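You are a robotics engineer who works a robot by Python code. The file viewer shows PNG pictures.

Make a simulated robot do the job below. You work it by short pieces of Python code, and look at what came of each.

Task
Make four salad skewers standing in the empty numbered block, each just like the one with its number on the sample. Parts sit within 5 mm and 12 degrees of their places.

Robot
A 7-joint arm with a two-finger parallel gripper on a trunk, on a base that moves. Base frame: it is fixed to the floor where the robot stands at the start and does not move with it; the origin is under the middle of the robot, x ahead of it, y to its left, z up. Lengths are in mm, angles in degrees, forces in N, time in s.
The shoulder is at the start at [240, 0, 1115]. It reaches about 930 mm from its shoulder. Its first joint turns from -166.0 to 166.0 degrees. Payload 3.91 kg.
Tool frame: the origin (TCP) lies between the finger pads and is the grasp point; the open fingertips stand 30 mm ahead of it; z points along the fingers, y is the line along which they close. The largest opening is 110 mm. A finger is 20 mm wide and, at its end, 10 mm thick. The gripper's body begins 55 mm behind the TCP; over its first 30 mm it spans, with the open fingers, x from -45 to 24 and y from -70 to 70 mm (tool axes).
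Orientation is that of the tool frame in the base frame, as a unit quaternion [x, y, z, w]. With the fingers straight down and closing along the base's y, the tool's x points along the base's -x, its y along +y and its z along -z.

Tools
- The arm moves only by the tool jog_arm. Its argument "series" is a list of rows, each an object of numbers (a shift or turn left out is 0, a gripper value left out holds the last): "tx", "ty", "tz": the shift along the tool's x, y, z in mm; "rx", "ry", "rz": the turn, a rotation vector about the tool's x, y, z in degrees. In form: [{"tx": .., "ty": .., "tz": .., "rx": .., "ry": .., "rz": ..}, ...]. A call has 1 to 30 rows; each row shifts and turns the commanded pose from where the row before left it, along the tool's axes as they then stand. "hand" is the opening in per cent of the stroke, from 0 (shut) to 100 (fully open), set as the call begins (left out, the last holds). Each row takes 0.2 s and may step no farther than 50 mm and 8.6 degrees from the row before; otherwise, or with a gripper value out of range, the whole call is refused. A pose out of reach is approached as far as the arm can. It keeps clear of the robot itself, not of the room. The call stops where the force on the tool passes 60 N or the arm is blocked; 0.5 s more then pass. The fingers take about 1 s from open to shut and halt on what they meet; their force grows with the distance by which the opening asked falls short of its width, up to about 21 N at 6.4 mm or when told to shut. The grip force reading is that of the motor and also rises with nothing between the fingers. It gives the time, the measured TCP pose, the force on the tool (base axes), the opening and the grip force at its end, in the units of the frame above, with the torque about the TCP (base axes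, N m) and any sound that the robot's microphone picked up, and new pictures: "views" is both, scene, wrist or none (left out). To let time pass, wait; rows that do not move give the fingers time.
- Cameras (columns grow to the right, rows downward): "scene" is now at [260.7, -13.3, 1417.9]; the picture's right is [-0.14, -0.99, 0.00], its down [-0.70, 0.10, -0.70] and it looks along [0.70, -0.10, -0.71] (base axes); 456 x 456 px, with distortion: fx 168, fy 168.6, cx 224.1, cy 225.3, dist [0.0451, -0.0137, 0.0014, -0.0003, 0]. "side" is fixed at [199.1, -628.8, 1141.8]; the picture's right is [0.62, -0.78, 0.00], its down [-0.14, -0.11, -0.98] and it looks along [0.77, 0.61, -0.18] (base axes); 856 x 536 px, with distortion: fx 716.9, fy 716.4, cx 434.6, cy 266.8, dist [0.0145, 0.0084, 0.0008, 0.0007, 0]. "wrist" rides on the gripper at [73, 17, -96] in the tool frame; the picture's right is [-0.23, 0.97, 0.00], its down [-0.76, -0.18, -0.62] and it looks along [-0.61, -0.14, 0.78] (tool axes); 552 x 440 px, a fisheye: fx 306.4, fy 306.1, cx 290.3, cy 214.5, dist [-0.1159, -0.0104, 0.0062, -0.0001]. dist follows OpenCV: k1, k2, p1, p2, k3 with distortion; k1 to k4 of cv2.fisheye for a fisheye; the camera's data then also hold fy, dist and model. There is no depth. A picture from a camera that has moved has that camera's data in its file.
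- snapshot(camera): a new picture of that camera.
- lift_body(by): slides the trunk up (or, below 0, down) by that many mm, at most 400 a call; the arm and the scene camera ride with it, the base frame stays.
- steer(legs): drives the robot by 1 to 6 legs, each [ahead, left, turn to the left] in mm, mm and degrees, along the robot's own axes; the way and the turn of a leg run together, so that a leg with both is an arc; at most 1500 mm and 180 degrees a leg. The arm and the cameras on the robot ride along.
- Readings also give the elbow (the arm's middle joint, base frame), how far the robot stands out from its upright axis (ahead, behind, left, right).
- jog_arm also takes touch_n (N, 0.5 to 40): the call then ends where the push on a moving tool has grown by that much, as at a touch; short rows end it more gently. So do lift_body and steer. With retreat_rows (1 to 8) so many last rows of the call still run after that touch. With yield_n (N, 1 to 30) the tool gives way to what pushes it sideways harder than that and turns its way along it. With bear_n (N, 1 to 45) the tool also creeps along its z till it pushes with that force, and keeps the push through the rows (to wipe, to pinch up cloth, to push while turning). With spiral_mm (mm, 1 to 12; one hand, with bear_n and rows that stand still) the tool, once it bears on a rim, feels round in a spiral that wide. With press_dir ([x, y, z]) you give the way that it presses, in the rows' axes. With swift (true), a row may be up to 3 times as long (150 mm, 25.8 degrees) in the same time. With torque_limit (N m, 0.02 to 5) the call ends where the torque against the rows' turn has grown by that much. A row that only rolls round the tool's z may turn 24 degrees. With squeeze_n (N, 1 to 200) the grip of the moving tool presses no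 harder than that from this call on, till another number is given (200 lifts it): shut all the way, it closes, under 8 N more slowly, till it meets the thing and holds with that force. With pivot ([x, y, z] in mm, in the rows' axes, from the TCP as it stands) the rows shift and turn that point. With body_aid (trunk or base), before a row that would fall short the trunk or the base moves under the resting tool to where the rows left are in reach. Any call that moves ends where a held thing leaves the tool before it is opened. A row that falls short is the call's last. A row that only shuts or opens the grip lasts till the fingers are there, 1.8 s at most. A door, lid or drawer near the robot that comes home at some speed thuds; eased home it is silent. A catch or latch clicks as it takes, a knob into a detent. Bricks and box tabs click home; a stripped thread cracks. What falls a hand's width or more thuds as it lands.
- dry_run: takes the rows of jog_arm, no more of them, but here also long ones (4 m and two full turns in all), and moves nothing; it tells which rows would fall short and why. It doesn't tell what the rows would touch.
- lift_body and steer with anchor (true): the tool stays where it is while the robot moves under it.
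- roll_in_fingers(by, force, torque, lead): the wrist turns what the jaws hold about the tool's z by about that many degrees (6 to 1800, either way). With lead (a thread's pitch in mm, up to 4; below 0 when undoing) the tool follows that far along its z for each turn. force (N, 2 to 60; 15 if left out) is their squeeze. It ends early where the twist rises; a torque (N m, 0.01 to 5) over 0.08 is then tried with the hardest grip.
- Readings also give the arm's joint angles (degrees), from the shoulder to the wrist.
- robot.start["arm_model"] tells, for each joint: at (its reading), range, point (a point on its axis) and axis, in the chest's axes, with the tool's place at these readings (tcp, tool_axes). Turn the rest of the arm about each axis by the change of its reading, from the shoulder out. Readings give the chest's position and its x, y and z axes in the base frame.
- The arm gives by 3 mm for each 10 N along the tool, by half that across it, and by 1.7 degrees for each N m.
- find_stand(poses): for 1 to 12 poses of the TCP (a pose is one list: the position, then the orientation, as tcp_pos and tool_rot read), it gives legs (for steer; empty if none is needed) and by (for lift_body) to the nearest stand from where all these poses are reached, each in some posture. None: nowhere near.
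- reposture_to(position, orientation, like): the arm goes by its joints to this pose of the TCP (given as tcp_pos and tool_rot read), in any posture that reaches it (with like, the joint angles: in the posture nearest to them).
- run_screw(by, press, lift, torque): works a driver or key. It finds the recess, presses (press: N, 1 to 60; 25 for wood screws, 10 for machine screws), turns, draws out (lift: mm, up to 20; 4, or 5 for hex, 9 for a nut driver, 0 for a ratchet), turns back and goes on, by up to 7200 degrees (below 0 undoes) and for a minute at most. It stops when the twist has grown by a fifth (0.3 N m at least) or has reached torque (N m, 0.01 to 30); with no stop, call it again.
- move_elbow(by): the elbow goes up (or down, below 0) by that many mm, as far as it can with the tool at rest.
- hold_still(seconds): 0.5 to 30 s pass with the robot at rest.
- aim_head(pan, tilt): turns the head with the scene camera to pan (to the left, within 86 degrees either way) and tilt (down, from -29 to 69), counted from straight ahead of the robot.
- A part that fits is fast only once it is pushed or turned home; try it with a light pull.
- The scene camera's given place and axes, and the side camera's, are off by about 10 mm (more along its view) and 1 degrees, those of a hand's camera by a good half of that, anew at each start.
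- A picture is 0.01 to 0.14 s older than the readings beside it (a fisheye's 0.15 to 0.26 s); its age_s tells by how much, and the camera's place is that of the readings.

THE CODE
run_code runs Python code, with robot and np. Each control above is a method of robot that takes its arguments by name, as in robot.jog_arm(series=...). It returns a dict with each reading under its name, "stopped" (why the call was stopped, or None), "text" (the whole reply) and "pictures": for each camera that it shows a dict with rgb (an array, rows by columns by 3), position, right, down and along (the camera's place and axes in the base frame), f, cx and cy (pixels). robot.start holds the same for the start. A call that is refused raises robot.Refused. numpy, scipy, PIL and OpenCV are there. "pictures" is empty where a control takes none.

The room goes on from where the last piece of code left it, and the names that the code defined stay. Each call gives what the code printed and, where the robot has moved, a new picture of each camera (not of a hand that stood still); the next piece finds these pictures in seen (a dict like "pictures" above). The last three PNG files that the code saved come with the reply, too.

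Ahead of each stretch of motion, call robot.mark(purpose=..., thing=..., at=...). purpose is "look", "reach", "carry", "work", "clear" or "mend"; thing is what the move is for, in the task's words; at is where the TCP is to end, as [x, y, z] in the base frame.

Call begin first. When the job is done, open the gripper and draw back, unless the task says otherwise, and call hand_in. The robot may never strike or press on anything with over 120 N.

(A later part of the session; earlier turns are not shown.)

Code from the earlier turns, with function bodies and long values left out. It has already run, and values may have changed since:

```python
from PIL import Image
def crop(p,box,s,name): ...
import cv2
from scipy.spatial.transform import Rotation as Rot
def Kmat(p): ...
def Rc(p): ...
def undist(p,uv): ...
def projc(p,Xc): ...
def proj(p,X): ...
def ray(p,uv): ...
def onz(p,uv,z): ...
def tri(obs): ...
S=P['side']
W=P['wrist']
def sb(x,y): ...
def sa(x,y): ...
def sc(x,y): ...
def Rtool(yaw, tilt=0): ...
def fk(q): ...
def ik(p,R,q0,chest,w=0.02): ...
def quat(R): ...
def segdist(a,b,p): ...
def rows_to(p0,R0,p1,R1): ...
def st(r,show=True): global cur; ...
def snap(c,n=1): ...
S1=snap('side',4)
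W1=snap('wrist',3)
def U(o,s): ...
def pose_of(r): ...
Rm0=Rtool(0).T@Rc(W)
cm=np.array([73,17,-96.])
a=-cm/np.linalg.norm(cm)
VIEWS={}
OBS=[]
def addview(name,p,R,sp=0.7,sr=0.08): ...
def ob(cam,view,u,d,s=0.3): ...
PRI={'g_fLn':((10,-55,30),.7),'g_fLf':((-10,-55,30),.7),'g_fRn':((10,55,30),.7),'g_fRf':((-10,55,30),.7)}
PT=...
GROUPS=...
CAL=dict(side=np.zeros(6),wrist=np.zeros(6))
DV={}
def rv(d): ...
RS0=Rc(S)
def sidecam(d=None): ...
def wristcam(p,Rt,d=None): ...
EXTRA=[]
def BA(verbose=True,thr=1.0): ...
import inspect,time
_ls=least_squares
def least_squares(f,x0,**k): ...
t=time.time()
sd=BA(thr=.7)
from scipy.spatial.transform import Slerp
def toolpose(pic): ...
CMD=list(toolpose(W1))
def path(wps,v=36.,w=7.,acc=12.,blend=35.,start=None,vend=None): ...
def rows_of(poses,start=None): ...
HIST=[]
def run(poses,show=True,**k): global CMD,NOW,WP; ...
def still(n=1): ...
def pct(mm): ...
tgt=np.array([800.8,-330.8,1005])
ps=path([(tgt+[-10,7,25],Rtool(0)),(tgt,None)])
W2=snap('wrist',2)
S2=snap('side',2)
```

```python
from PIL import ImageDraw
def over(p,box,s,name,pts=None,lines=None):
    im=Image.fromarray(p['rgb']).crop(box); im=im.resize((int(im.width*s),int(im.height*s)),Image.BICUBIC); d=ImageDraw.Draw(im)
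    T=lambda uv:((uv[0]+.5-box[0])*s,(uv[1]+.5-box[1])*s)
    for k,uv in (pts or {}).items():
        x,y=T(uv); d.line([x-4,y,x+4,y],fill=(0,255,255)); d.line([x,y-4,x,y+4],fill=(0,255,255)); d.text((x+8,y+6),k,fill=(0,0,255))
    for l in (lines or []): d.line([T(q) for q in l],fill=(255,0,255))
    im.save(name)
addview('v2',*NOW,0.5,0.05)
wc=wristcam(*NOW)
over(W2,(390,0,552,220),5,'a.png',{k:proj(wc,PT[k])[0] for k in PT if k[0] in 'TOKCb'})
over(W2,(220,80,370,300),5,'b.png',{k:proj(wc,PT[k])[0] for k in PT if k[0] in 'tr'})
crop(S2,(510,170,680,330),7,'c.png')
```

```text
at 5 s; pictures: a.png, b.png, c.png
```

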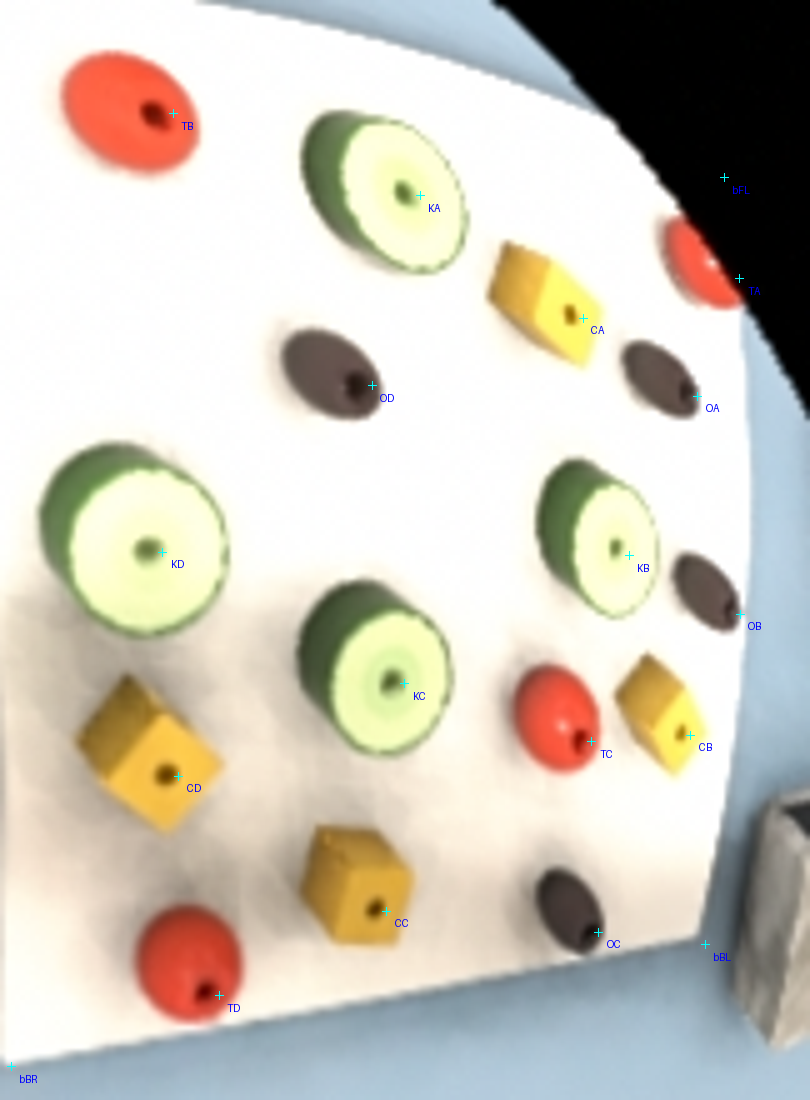

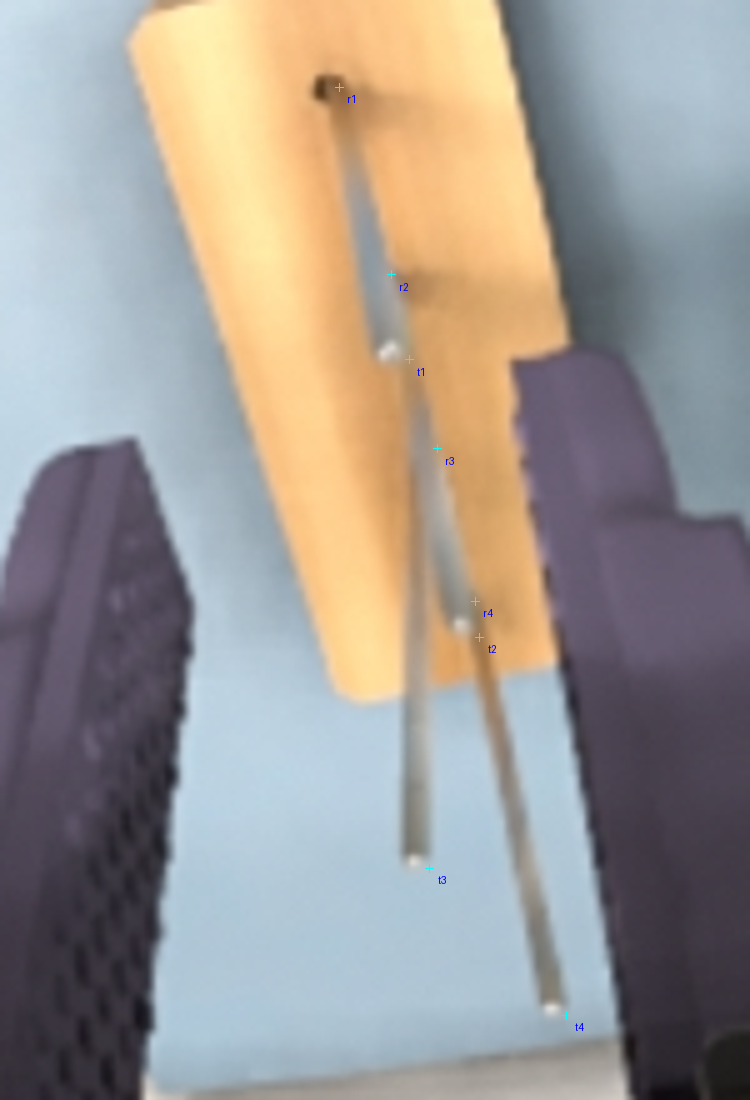

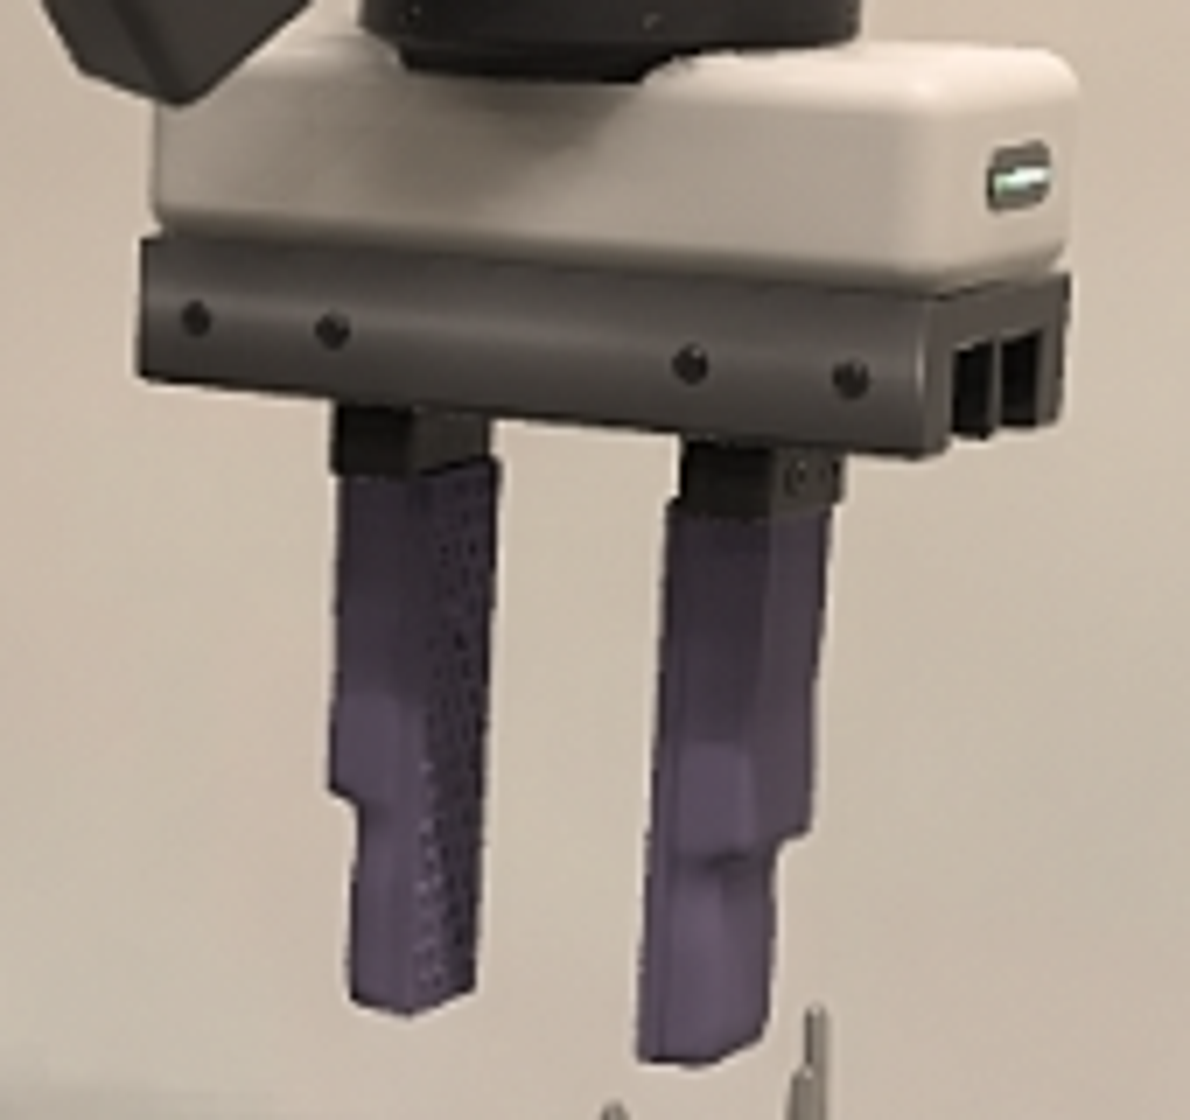

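```python
ob('wrist','v2',U((390,0),5),dict(TB=(153,114),KA=(403,192),CA=(570,314),OD=(356,385),OA=(686,390),KD=(148,550),KC=(391,682),KB=(616,547),TC=(580,741),CB=(681,733),CD=(166,774),CC=(375,909),TD=(205,992)))
ob('wrist','v2',U((390,0),5),dict(OC=(590,930),OB=(731,609),bBL=(698,936)),.7)
ob('wrist','v2',U((220,80),5),dict(r1=(330,88),t1=(390,352),t2=(460,624),t3=(415,862),t4=(552,1010)),.6)
ob('side','v2',U((510,170),7),dict(g_s4=(196,319),g_s3=(332,330),g_s2=(690,364),g_s1=(851,379)),.3)
hw=31.8/2
for k,v in dict(g_2Ln=(10,-hw,30),g_2Lf=(-10,-hw,30),g_2Rn=(10,hw,30),g_2Rf=(-10,hw,30)).items(): PRI[k]=(v,.5); PT[k]=np.array(v,float)
ob('wrist','v2',U((220,80),5),dict(g_2Ln=(135,437),g_2Lf=(194,606),g_2Rn=(511,360)),.7)
ob('side','v2',U((510,170),7),dict(g_2Rn=(408,1018),g_2Rf=(476,990),g_2Ln=(637,1058)),.5)
sd=BA(thr=.7)
for k in PT: print(k,PT[k],sd[k])
```

```text
side [-6.46  2.93 12.21 -1.05  0.03 -0.46] [1.86 1.89 1.29 0.1  0.15 0.08]
wrist [-2.26 -1.38  8.4  -0.13  0.84  0.09] [0.43 0.18 0.55 0.12 0.11 0.11]
rms 0.2849058430411522
v0 [ 0.23 -0.09  0.2   0.   -0.02 -0.01]
v1 [-0.66 -0.51 -0.39 -0.05  0.03  0.01]
v2 [ 0.38  0.64  0.14  0.09 -0.01 -0.01]
   ('wrist', 'v0', 'KB') [-0.81  1.08]
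   ('wrist', 'v1', 'g_fLf') [1.2  0.27]
   ('wrist', 'v1', 'g_fRn') [-1.33 -0.69]
   ('wrist', 'v2', 'r1') [-0.87  0.08]
   ('wrist', 'v2', 't2') [-0.11  0.76]
   ('side', 'v2', 'g_s4') [-0.1  -0.71]
   ('wrist', 'v2', 'g_2Rn') [-1.   -0.06]
g_s1 [ 23.32 -46.29 -64.89] [0.42 0.24 0.45]
g_s2 [ 23.38 -25.31 -64.81] [0.43 0.16 0.45]
g_s3 [ 23.26  25.35 -64.97] [0.44 0.15 0.45]
g_s4 [ 23.23  46.25 -64.95] [0.44 0.25 0.46]
g_fLn [  9.7  -55.63  29.72] [0.51 0.49 0.5 ]
g_fLf [ -9.57 -55.61  29.94] [0.59 0.62 0.62]
g_fRn [ 9.76 56.33 29.62] [0.52 0.6  0.54]
g_fRf [-9.72 55.35 29.72] [0.65 0.64 0.55]
TA [751.35 -20.49 851.86] [1.05 1.22 0.85]
OA [788.73 -48.82 850.88] [1.   1.12 0.89]
OB [847.22 -27.7  850.9 ] [1.34 1.46 0.9 ]
CB [883.98 -45.02 848.37] [1.21 1.36 0.9 ]
KB [834.48 -75.46 844.53] [1.04 1.15 0.85]
CA [775.58 -92.67 848.41] [0.9  0.98 0.87]
KA [ 753.74 -138.74  844.51] [0.84 0.83 0.82]
bFL [720.03  13.78 825.96] [1.3  1.62 1.01]
bBL [971.55   7.85 826.  ] [2.07 2.21 1.02]
TC [881.24 -92.35 851.83] [1.12 1.14 0.86]
OC [938.32 -76.61 850.88] [1.39 1.26 0.9 ]
KC [ 866.03 -151.43  844.51] [0.99 0.95 0.85]
CC [ 921.43 -154.03  848.43] [1.15 1.03 0.89]
TD [ 932.98 -201.39  851.88] [1.16 0.96 0.85]
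CD [ 879.05 -211.6   848.56] [0.97 0.86 0.88]
KD [ 832.12 -211.98  844.61] [0.86 0.79 0.83]
OD [ 796.7  -162.99  850.95] [0.85 0.82 0.87]
TB [ 742.16 -200.84  851.87] [0.77 0.72 0.82]
bBR [ 964.59 -244.38  825.99] [1.76 1.22 1.01]
bFR [ 713.41 -238.06  826.01] [0.97 0.8  0.98]
t1 [ 800.31 -324.98  954.57] [0.69 0.64 0.65]
t2 [ 836.21 -324.37  954.59] [0.81 0.69 0.66]
t3 [ 872.49 -336.86  954.55] [0.91 0.76 0.67]
t4 [ 908.4  -323.2   954.49] [1.04 0.81 0.68]
r1 [ 800.64 -331.86  848.82] [0.83 0.78 0.84]
r2 [ 836.69 -331.27  848.85] [1.02 0.84 0.85]
r3 [ 873.23 -330.41  848.86] [1.09 0.89 0.86]
r4 [ 909.28 -329.77  848.8 ] [1.2  0.95 0.86]
g_2Ln [  9.72 -16.57  29.99] [0.38 0.3  0.38]
g_2Lf [ -9.69 -16.39  30.08] [0.41 0.35 0.45]
g_2Rn [ 9.72 16.81 30.18] [0.38 0.34 0.4 ]
g_2Rf [-9.83 16.13 30.19] [0.48 0.41 0.4 ]
at 5 s; pictures: none, as the robot has not moved
```

```python
def sync():
    global CMD
    CMD=[NOW[0].copy(),NOW[1].copy()]
sync(); CMD[0]+=DV['v2'][:3]*.5
g=np.array([800.5,-331.7,944.6])
robot.mark(purpose='reach',thing='skewer',at=list(g))
r=run(path([(g,Rtool(0))],v=22,acc=10))
Wa=WP
robot.mark(purpose='carry',thing='skewer',at=list(g+[0,0,60]))
r=run(still(2)+path([(g+[0,0,60],None)],v=22,acc=8),hand=0)
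W3=snap('wrist',2);S3=snap('side',3)
crop(W3,(200,40,400,320),4,'a.png');crop(S3,(540,200,680,470),4.5,'b.png')
```

```text
t 6.7 tcp [800.3, -333.6, 941.3] [-0.001, 1.0, 0.002, -0.001] F [0.1, 0.5, -0.1] T [-0.02, -0.01, 0.01] w 31.5 ff 0.0 q [-9.3, 95.0, 95.1, 110.9, 87.0, 83.6, 78.8] elb [836.9, 20.0, 1186.8] chest [374.3, -1.0, 1158.2] STOP None
   rows 5 now [ 800.4  -333.06  941.46] now-cmd [-0.1  -1.36 -3.14] [0.12 0.01 0.03]
    ["joints allow a turn about the tool's z of: [90.0, -260.0]"]
t 9.2 tcp [799.2, -334.4, 1002.7] [-0.001, 1.0, 0.002, -0.001] F [0.3, -0.9, -0.3] T [0.0, -0.01, -0.02] w 3.3 ff 20.9 q [-9.8, 99.3, 89.1, 110.5, 80.9, 87.7, 79.4] elb [832.8, 26.2, 1215.1] chest [374.3, -1.0, 1158.2] STOP None
   rows 8 now [ 799.05 -332.69 1003.8 ] now-cmd [-1.45 -0.99 -0.8 ] [ 0.15 -0.04 -0.04]
    ["joints allow a turn about the tool's z of: [90.0, -260.0]"]
at 9 s; pictures: scene, wrist, side, a.png, b.png
```

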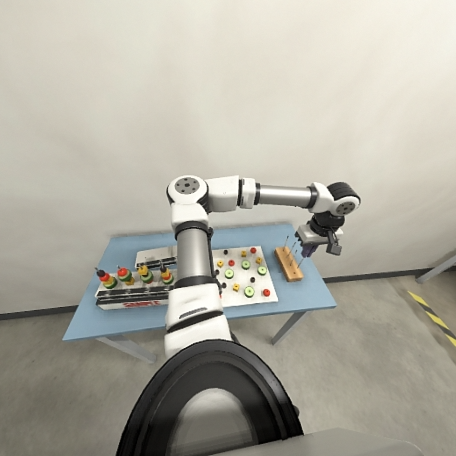

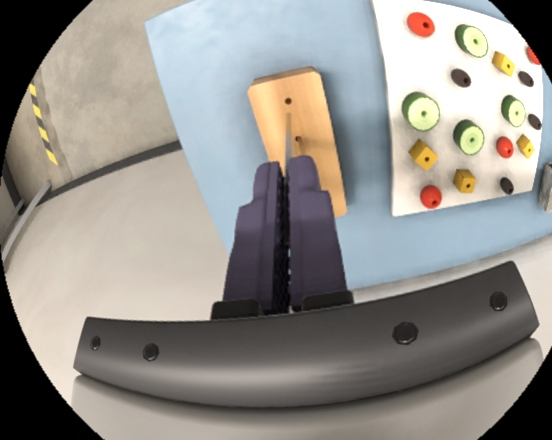

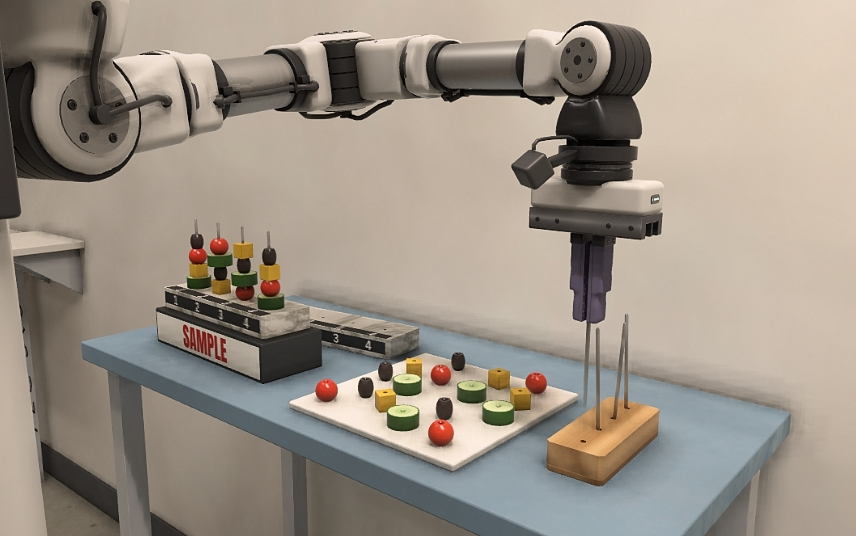

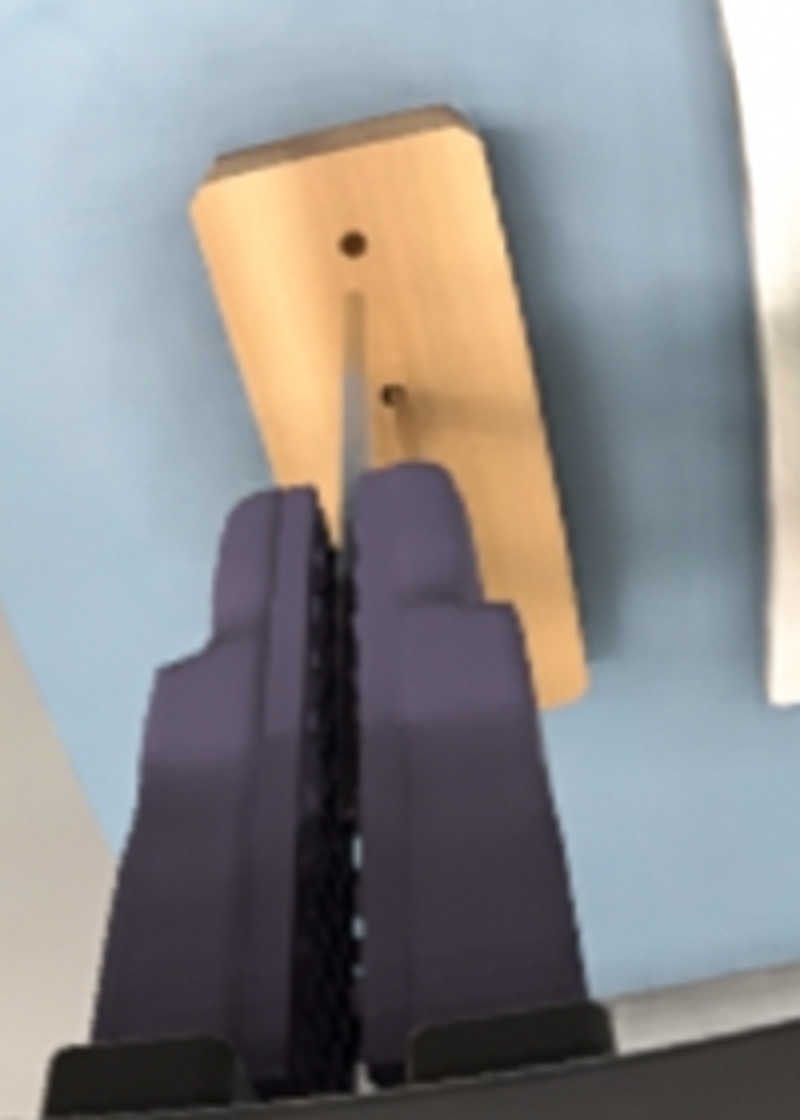

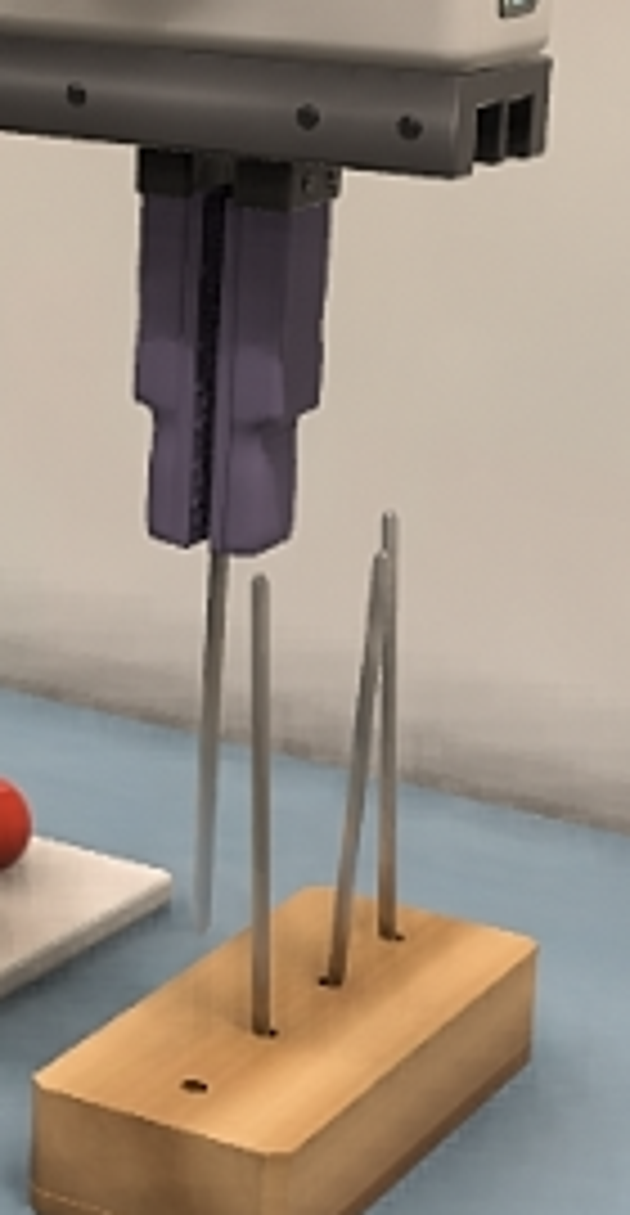

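```python
print(toolpose(W3)[0],NOW[0])
addview('v3',*toolpose(W3),0.5,0.05)
def blob(p,uv,r=4,dark=True,it=3):
    g=p['rgb'].astype(float).mean(2); u=np.array(uv,float)
    for _ in range(it):
        x0,y0=int(round(u[0])),int(round(u[1])); R_=int(r+2)
        if x0-R_<0 or y0-R_<0 or x0+R_>=g.shape[1] or y0+R_>=g.shape[0]: return None
        yy,xx=np.mgrid[y0-R_:y0+R_+1,x0-R_:x0+R_+1]; G=g[y0-R_:y0+R_+1,x0-R_:x0+R_+1]
        d=np.hypot(xx-u[0],yy-u[1]); m=d<=r
        bg=np.median(G[(d>r-.5)&(d<r+1)]); w=(bg-G) if dark else (G-bg); w=np.clip(w-0.3*w[m].max(),0,None)*m
        if w.sum()<=0: return None
        u=np.array([(w*xx).sum(),(w*yy).sum()])/w.sum()
    return u
def autoobs(pic,view,names,s=.3,r=4):
    wc=wristcam(VIEWS[view]['p'],VIEWS[view]['R']); out={}
    for k in names:
        u0=proj(wc,PT[k])[0]; u=blob(pic,u0,r)
        if u is not None and np.linalg.norm(u-u0)<3.5: OBS.append(('wrist',view,k,u,s)); out[k]=u
        print(k,None if u is None else (u-u0).round(1),end='; ')
    print(); return out
o=autoobs(W3,'v3',['r1','TB','KA','KD','KC','CD','CC','KB','CA'])
u=blob(S3,U((540,200),4.5)(194,1086)); OBS[:]=[x for x in OBS if not(x[2]=='r1' and x[1]!='v3')]; OBS.append(('side',None,'r1',u,.2))
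ob('side','v3',U((540,200),4.5),dict(g_s3=(76,95),g_s2=(308,116),g_s1=(410,127)),.3)
sd=BA(thr=.8)
def vpose(v): return VIEWS[v]['p']+DV[v][:3],rv(DV[v][3:])@VIEWS[v]['R']
p,R=vpose('v3'); wc=wristcam(p,R); sc_=sidecam()
X,e=tri([(wc,U((200,40),4)(354,291)),(sc_,U((540,200),4.5)(202,935))]); print('tip',X,e,R.T@(X-p))
L=np.array([[0,0,z] for z in (30,60,90,117)])@R.T+p
over(W3,(260,90,320,190),10,'a.png',lines=[proj(wc,L)]);over(S3,(565,300,625,420),9,'b.png',lines=[proj(sc_,L)])
```

```text
[ 799.05 -332.69 1003.8 ] [ 799.05 -332.69 1003.8 ]
r1 [-0.2  0. ]; TB [ 1.  -0.5]; KA [ 1.5 -0. ]; KD [1.1 0.2]; KC [1.4 0.6]; CD [1.3 1.1]; CC [1.3 1.3]; KB [1.6 0.9]; CA [1.9 0.3]; 
side [-6.6   3.02 11.1  -0.94  0.06 -0.47] [1.69 1.77 1.24 0.1  0.14 0.08]
wrist [-2.19 -1.32  8.57 -0.19  0.77  0.05] [0.42 0.16 0.52 0.11 0.1  0.11]
rms 0.27535385199961476
v0 [ 0.31 -0.04  0.32  0.   -0.03 -0.01]
v1 [-0.65 -0.6  -0.21 -0.    0.04  0.01]
v2 [ 0.24  0.5   0.53  0.21 -0.02 -0.  ]
v3 [ 0.04  0.1  -0.76 -0.16  0.01 -0.01]
   ('wrist', 'v0', 'KB') [-0.68  1.25]
   ('wrist', 'v1', 'g_fLf') [1.31 0.24]
   ('wrist', 'v1', 'g_fRn') [-1.22 -0.66]
   ('wrist', 'v2', 't2') [-0.13  0.83]
   ('wrist', 'v2', 'g_2Rn') [-0.95 -0.04]
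tip [ 798.77 -332.57  885.18] [array([-0.5,  0.5]), array([-0.6,  0.1])] [  0.38   0.03 117.85]
at 9 s; pictures: a.png, b.png
```

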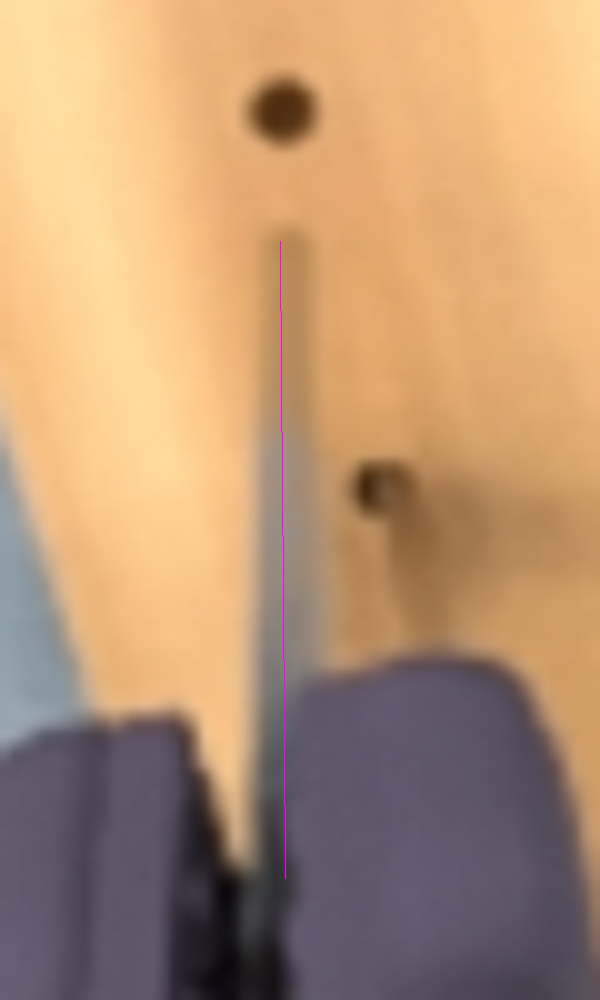

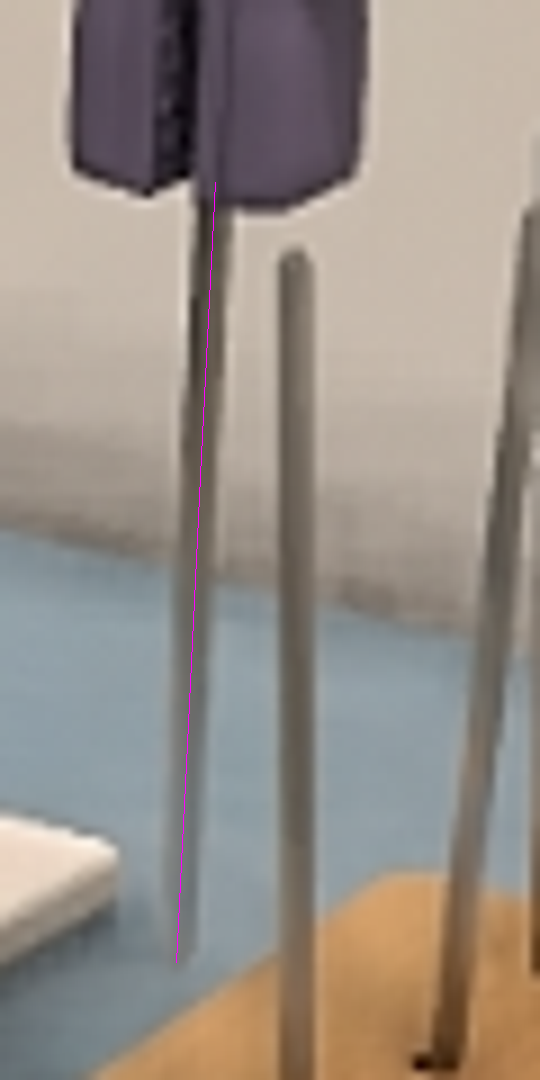

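```python
for v in VIEWS: VIEWS[v]['sp']=.7; VIEWS[v]['sr']=.18
ob('side',None,U((300,300),9),dict(h4=(767,264),h3=(482,207),h2=(208,157)),.25)
for k,z in (('h4',(975,82,850)),('h3',(972,146,850)),('h2',(968,209,850))): PT[k]=np.array(z,float)
GROUPS.append(['h1','h2','h3','h4'])
sd=BA(False)
wc=wristcam(*vpose('v1'))
pp={}
for k in ('h4','h3','h2'):
    uv=[o[3] for o in OBS if o[2]==k][0]; X=onz(sidecam(),uv,850)[0]; print(k,X); pp[k]=proj(wc,X)[0]; PT[k]=X
over(W1,(470,160,552,240),12,'a.png',pp)
over(S1,(160,210,330,345),7,'b.png')
```

```text
h4 [966.86  81.75 850.  ]
h3 [961.41 143.4  850.  ]
h2 [953.64 203.96 850.  ]
at 9 s; pictures: a.png, b.png
```

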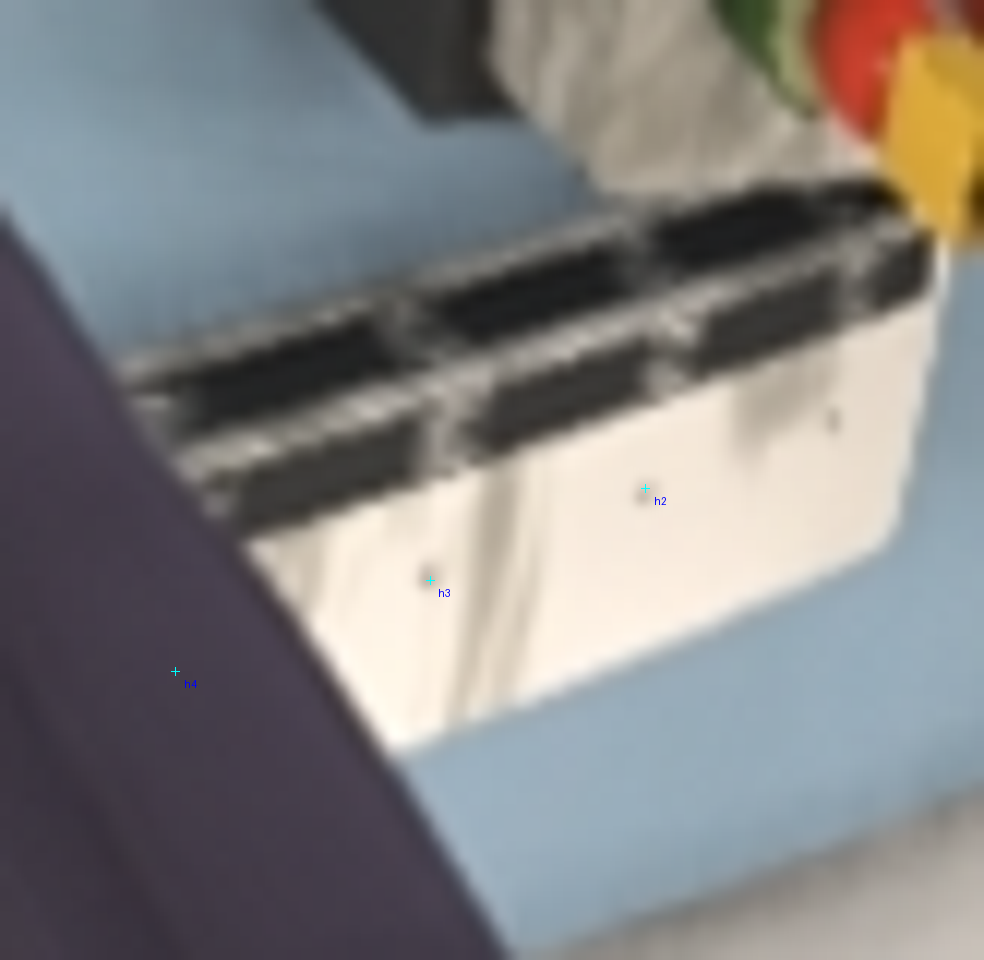

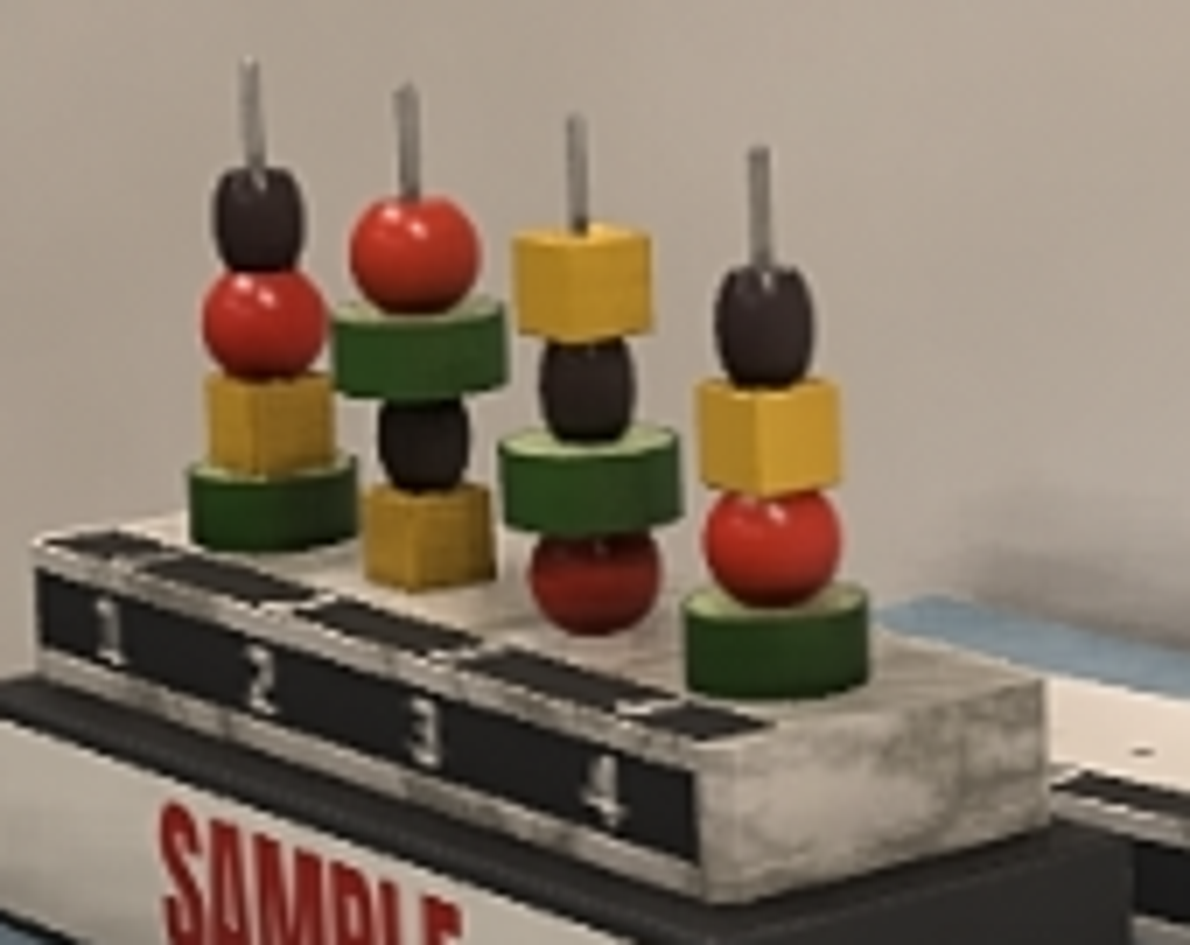

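```python
ob('wrist','v1',U((470,160),12),dict(h3=(429,577),h2=(644,494)),.3)
sd=BA(False); print([ (k,PT[k],sd[k]) for k in ('h4','h3','h2')])
YB=96
tgt=PT['h4']+[0,0,117.8+22]
ps=path([(np.array([815,-290,1015.]),Rtool(9)),(tgt+[-3,-10,18],Rtool(YB)),(tgt,None)],v=40,w=8,blend=[30,12])
print(len(ps),robot.dry_run(series=rows_of(ps))['text'])
robot.mark(purpose='carry',thing='skewer',at=list(tgt))
r=run(ps)
W4=snap('wrist',2);S4=snap('side',3)
crop(W4,(0,0,552,440),2.4,'a.png');crop(S4,(300,200,440,370),6,'b.png')
```

```text
[('h4', array([966.94,  81.64, 850.07]), array([3.16, 3.04, 1.57])), ('h3', array([960.91, 142.8 , 850.11]), array([2.67, 2.87, 1.54])), ('h2', array([954.39, 204.27, 850.03]), array([2.8 , 3.25, 1.55]))]
16 every row is in reach
t 12.8 tcp [965.2, 79.7, 986.7] [0.743, -0.669, -0.001, 0.001] F [-0.1, 0.0, 0.3] T [0.01, -0.02, 0.01] w 3.3 ff 21.3 q [-61.2, 99.9, 92.4, 103.8, 80.7, 85.5, 42.0] elb [678.0, 295.3, 1219.4] chest [373.9, 0.8, 1154.9] STOP None
   rows 16 now [964.62  82.42 986.58] now-cmd [-2.32  0.78 -3.29] [ 0.1   0.29 -0.11]
    ["joints allow a turn about the tool's z of: [130.0, -220.0]"]
at 13 s; pictures: scene, wrist, side, a.png, b.png
```

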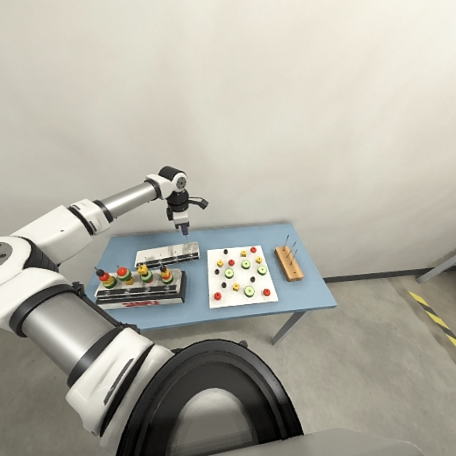

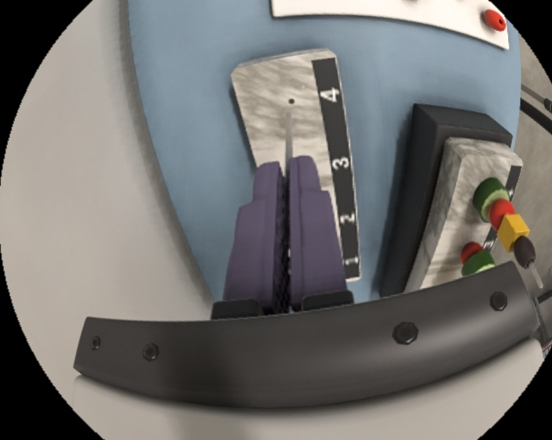

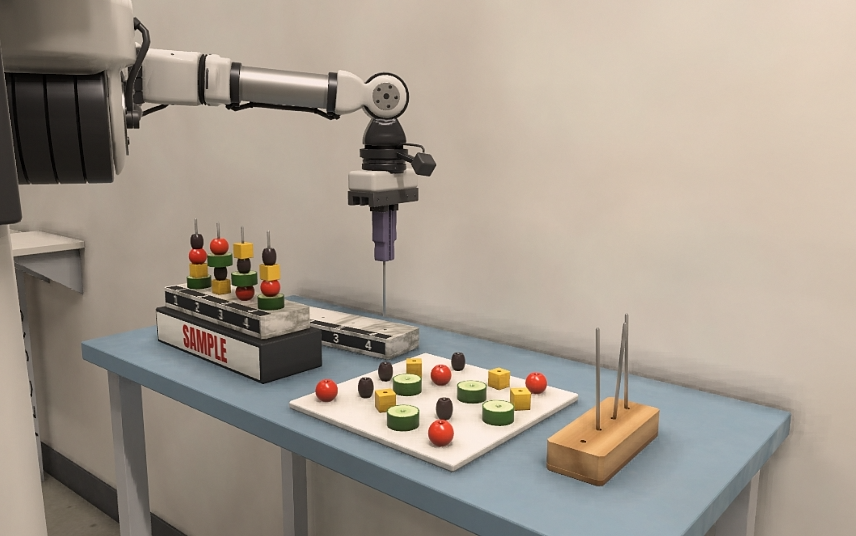

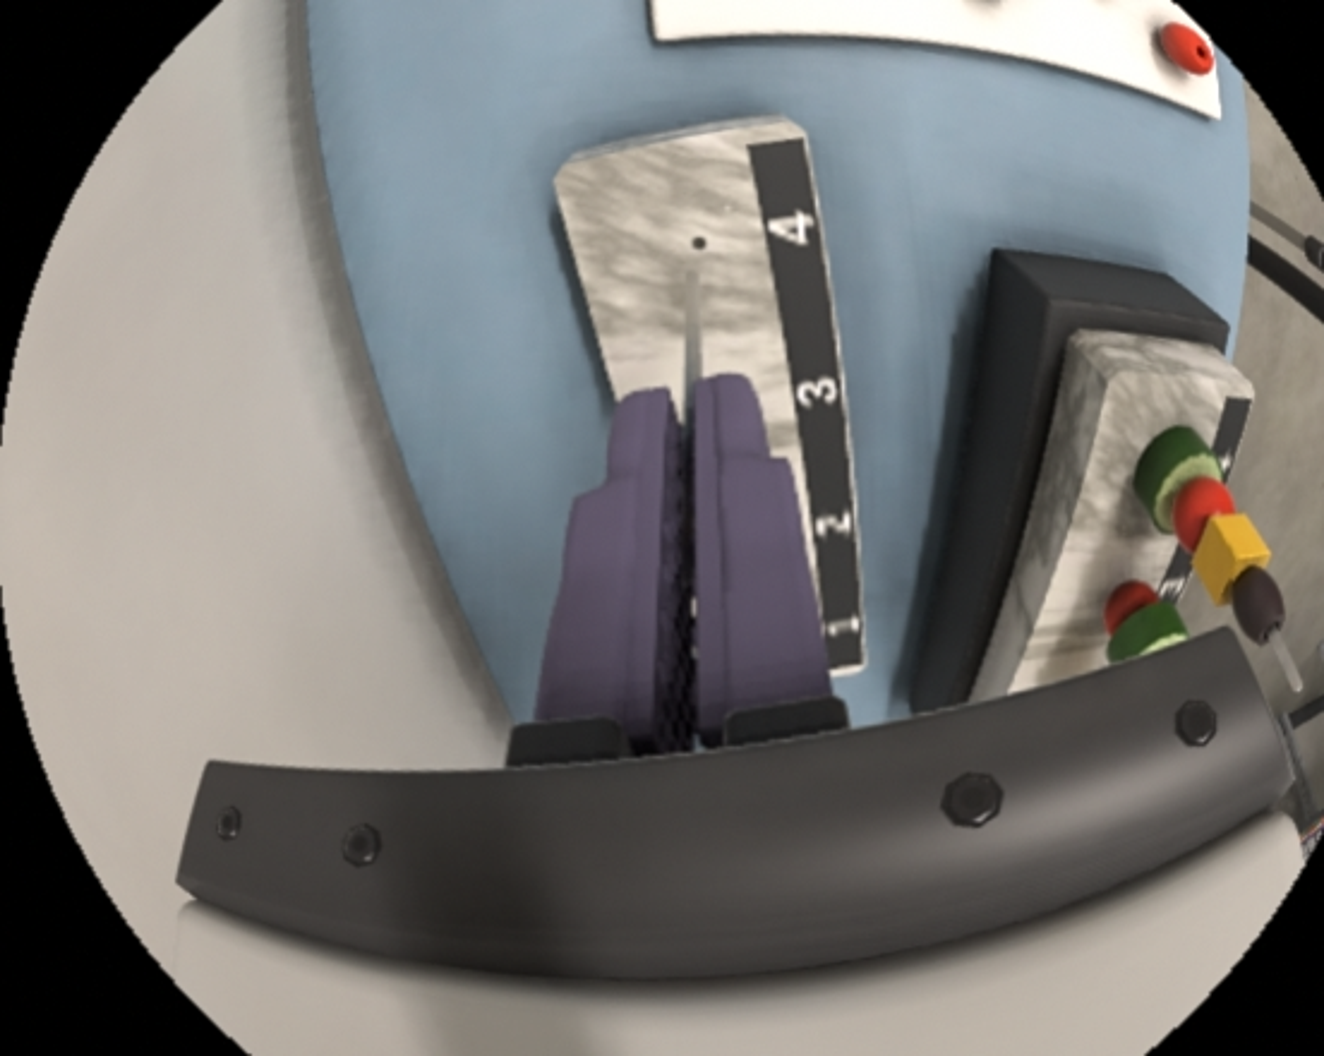

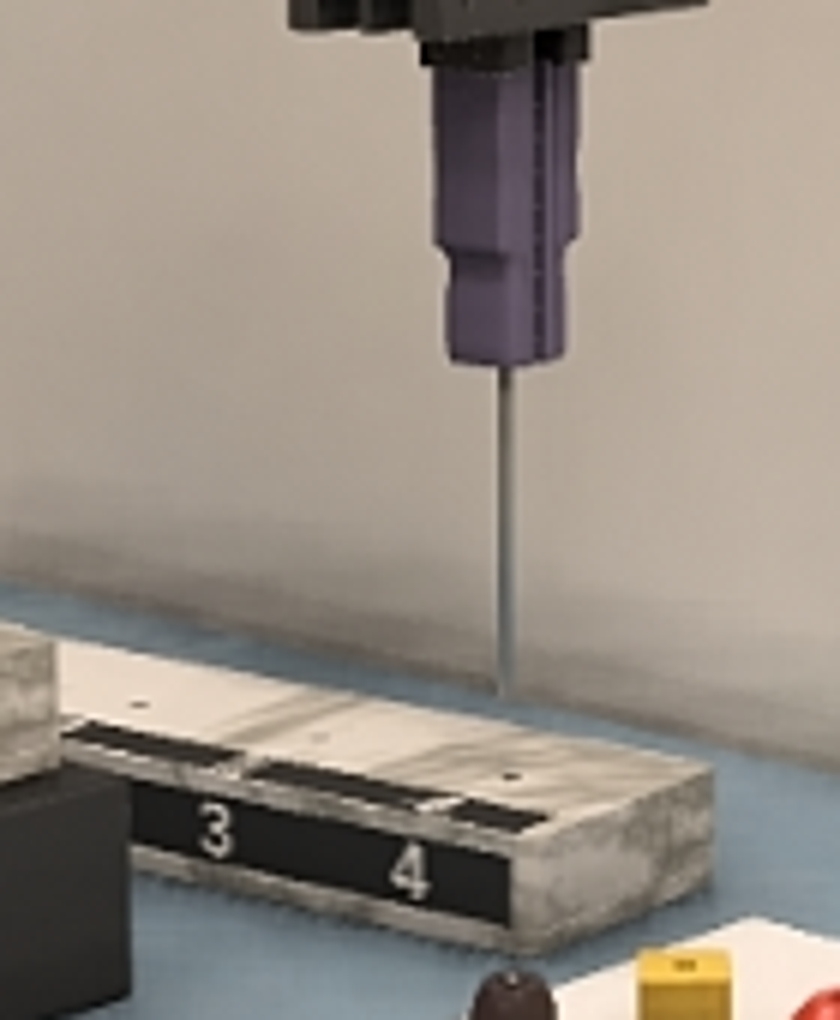

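```python
addview('v4',*toolpose(W4),.8,.2)
u=blob(W4,(291,101),4); print(u); OBS.append(('wrist','v4','h4',u,.15))
u=blob(S4,(385,329),3); print(u,[o[3] for o in OBS if o[2]=='h4' and o[0]=='side'])
wc=wristcam(*toolpose(W4))
over(W4,(265,85,315,175),11,'a.png',{'tip':proj(wc,toolpose(W4)[0]+toolpose(W4)[1]@[.38,.03,117.85])[0]})
over(S4,(340,165,440,340),7,'b.png')
over(W4,(440,0,552,300),4,'c.png')
```

```text
[291.05 100.91]
[384.64 328.99] [array([384.72, 328.83])]
at 13 s; pictures: a.png, b.png, c.png
```

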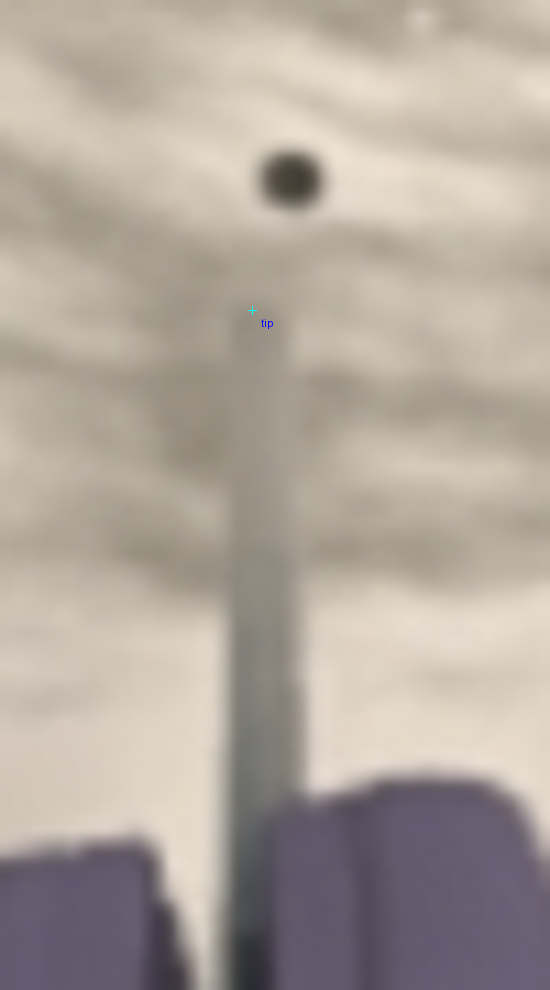

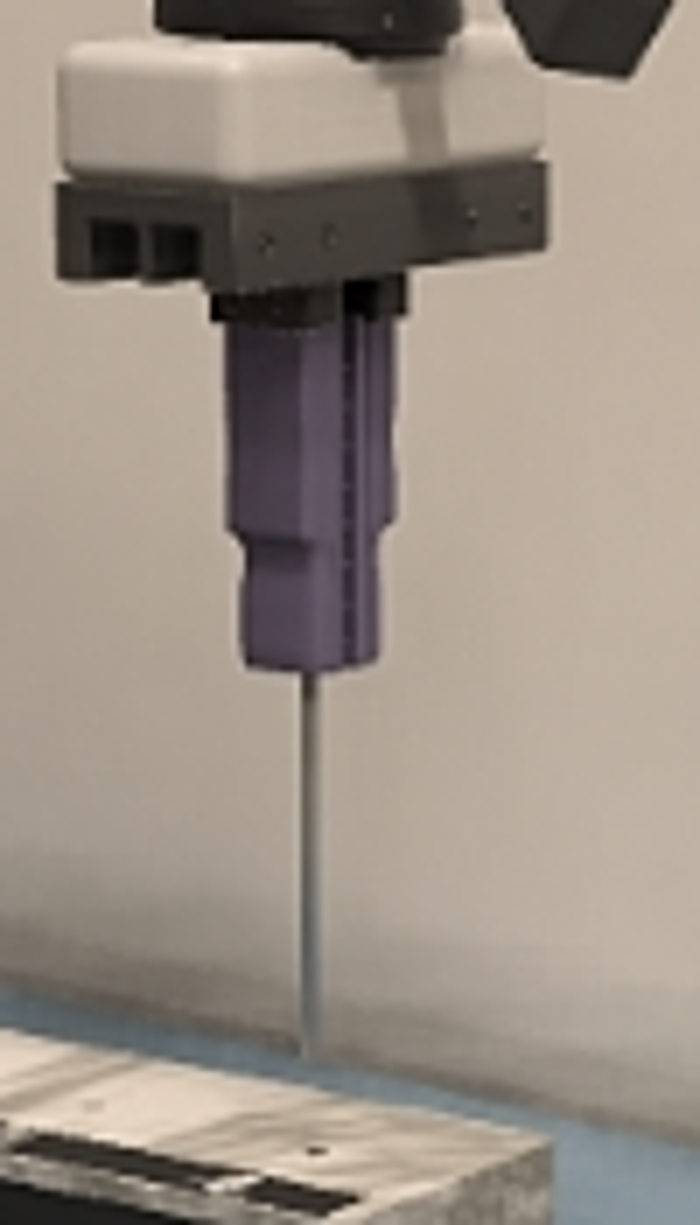

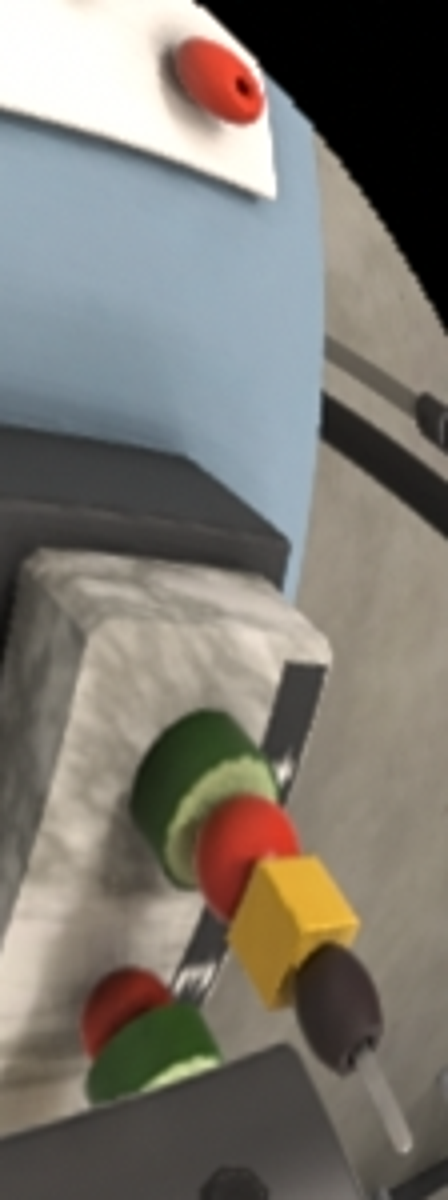

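```python
ob('wrist','v4',U((440,0),4),dict(TA=(241,87),bFL=(276,198),s4=(404,1147)),.5)
ob('wrist','v4',U((0,0),2.4),dict(bBL=(655,38)),.6)
ob('side',None,U((160,210),7),dict(s4=(759,148)),.4); PT['s4']=np.array([820,130,1030.])
ob('side','v4',U((340,165),7),dict(g_s4=(266,242),g_s3=(330,236),g_s2=(473,218),g_s1=(524,212)),.4)
PT['g_rod1']=np.array([.38,0,117.8])
ob('side','v4',U((340,165),7),dict(g_rod1=(310,1056)),.25)
ob('side','v3',U((565,300),9),dict(g_rod1=(180,966)),.25)
ob('wrist','v3',U((260,90),10),dict(g_rod1=(286,234)),.25)
sd=BA(thr=.8)
for k in ('h4','h3','h2','s4','g_rod1','bFL'): print(k,PT[k],sd[k])
p,R=vpose('v4'); tip=p+R@PT['g_rod1']; print('tip',tip,'hole-tip',PT['h4']-tip,'tool rot',Rot.from_matrix(R@Rtool(YB).T).as_rotvec(degrees=True))
sc_=sidecam()
def onx(p,uv,x):
    d=ray(p,uv)[0]; return p['position']+d*(x-p['position'][0])/d[0]
def onvert(p,uv,xy):
    d=ray(p,uv)[0]; o=p['position']; t=((np.array(xy)-o[:2])@d[:2])/(d[:2]@d[:2]); return o+t*d
u=U((160,210),7)
for nm,uv in dict(olivetop=(763,272),cheesetop=(767,385),cucbot=(777,678),cuctop=(775,598)).items(): print(nm,onvert(sc_,u(*uv),PT['s4'][:2]))
for nm,uv in dict(s1=(250,60),s2=(405,86),s3=(575,116)).items(): print(nm,onz(sc_,u(*uv),PT['s4'][2]))
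```

```text
side [-3.92  2.31 10.99 -0.96 -0.13 -0.42] [2.03 1.48 1.22 0.08 0.12 0.08]
wrist [-2.38 -1.6   8.75 -0.1   0.88 -0.1 ] [0.42 0.18 0.49 0.12 0.11 0.1 ]
rms 0.2810791519869164
v0 [ 0.29 -0.24  0.19 -0.03 -0.19 -0.19]
v1 [-0.54 -1.   -0.3  -0.04  0.09 -0.  ]
v2 [-0.23  0.7   0.49  0.24 -0.    0.01]
v3 [ 0.12  0.59 -0.88 -0.24  0.1   0.03]
v4 [ 0.49 -0.19  0.43  0.01  0.25  0.11]
   ('wrist', 'v0', 'KB') [-0.72  0.96]
   ('wrist', 'v1', 'g_fLf') [1.13 0.26]
   ('wrist', 'v1', 'g_fRn') [-1.07 -0.46]
   ('wrist', 'v2', 't2') [-0.09  0.88]
   ('wrist', 'v2', 'g_2Rn') [-0.86  0.05]
   ('wrist', 'v4', 'TA') [ 0.89 -0.88]
   ('side', 'v4', 'g_rod1') [0.17 0.83]
h4 [960.69  78.35 851.62] [0.83 0.89 0.92]
h3 [956.76 140.59 851.47] [1.49 1.58 0.97]
h2 [950.06 201.71 851.41] [1.64 1.83 0.97]
s4 [ 802.62  143.61 1011.24] [0.98 0.98 0.82]
g_rod1 [  0.54   0.3  116.81] [0.45 0.33 0.55]
bFL [717.86  10.85 828.25] [0.95 1.04 0.86]
tip [963.75  81.89 870.2 ] hole-tip [ -3.06  -3.53 -18.58] tool rot [0.11 0.55 0.01]
olivetop [802.39 143.79 987.69]
cheesetop [802.33 143.83 965.46]
cucbot [802.15 143.98 906.92]
cuctop [802.31 143.85 923.03]
s1 [[ 816.78  334.29 1011.24]]
s2 [[ 813.67  273.51 1011.24]]
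s3 [[ 809.19  209.9  1011.24]]
at 13 s; pictures: none, as the robot has not moved
```

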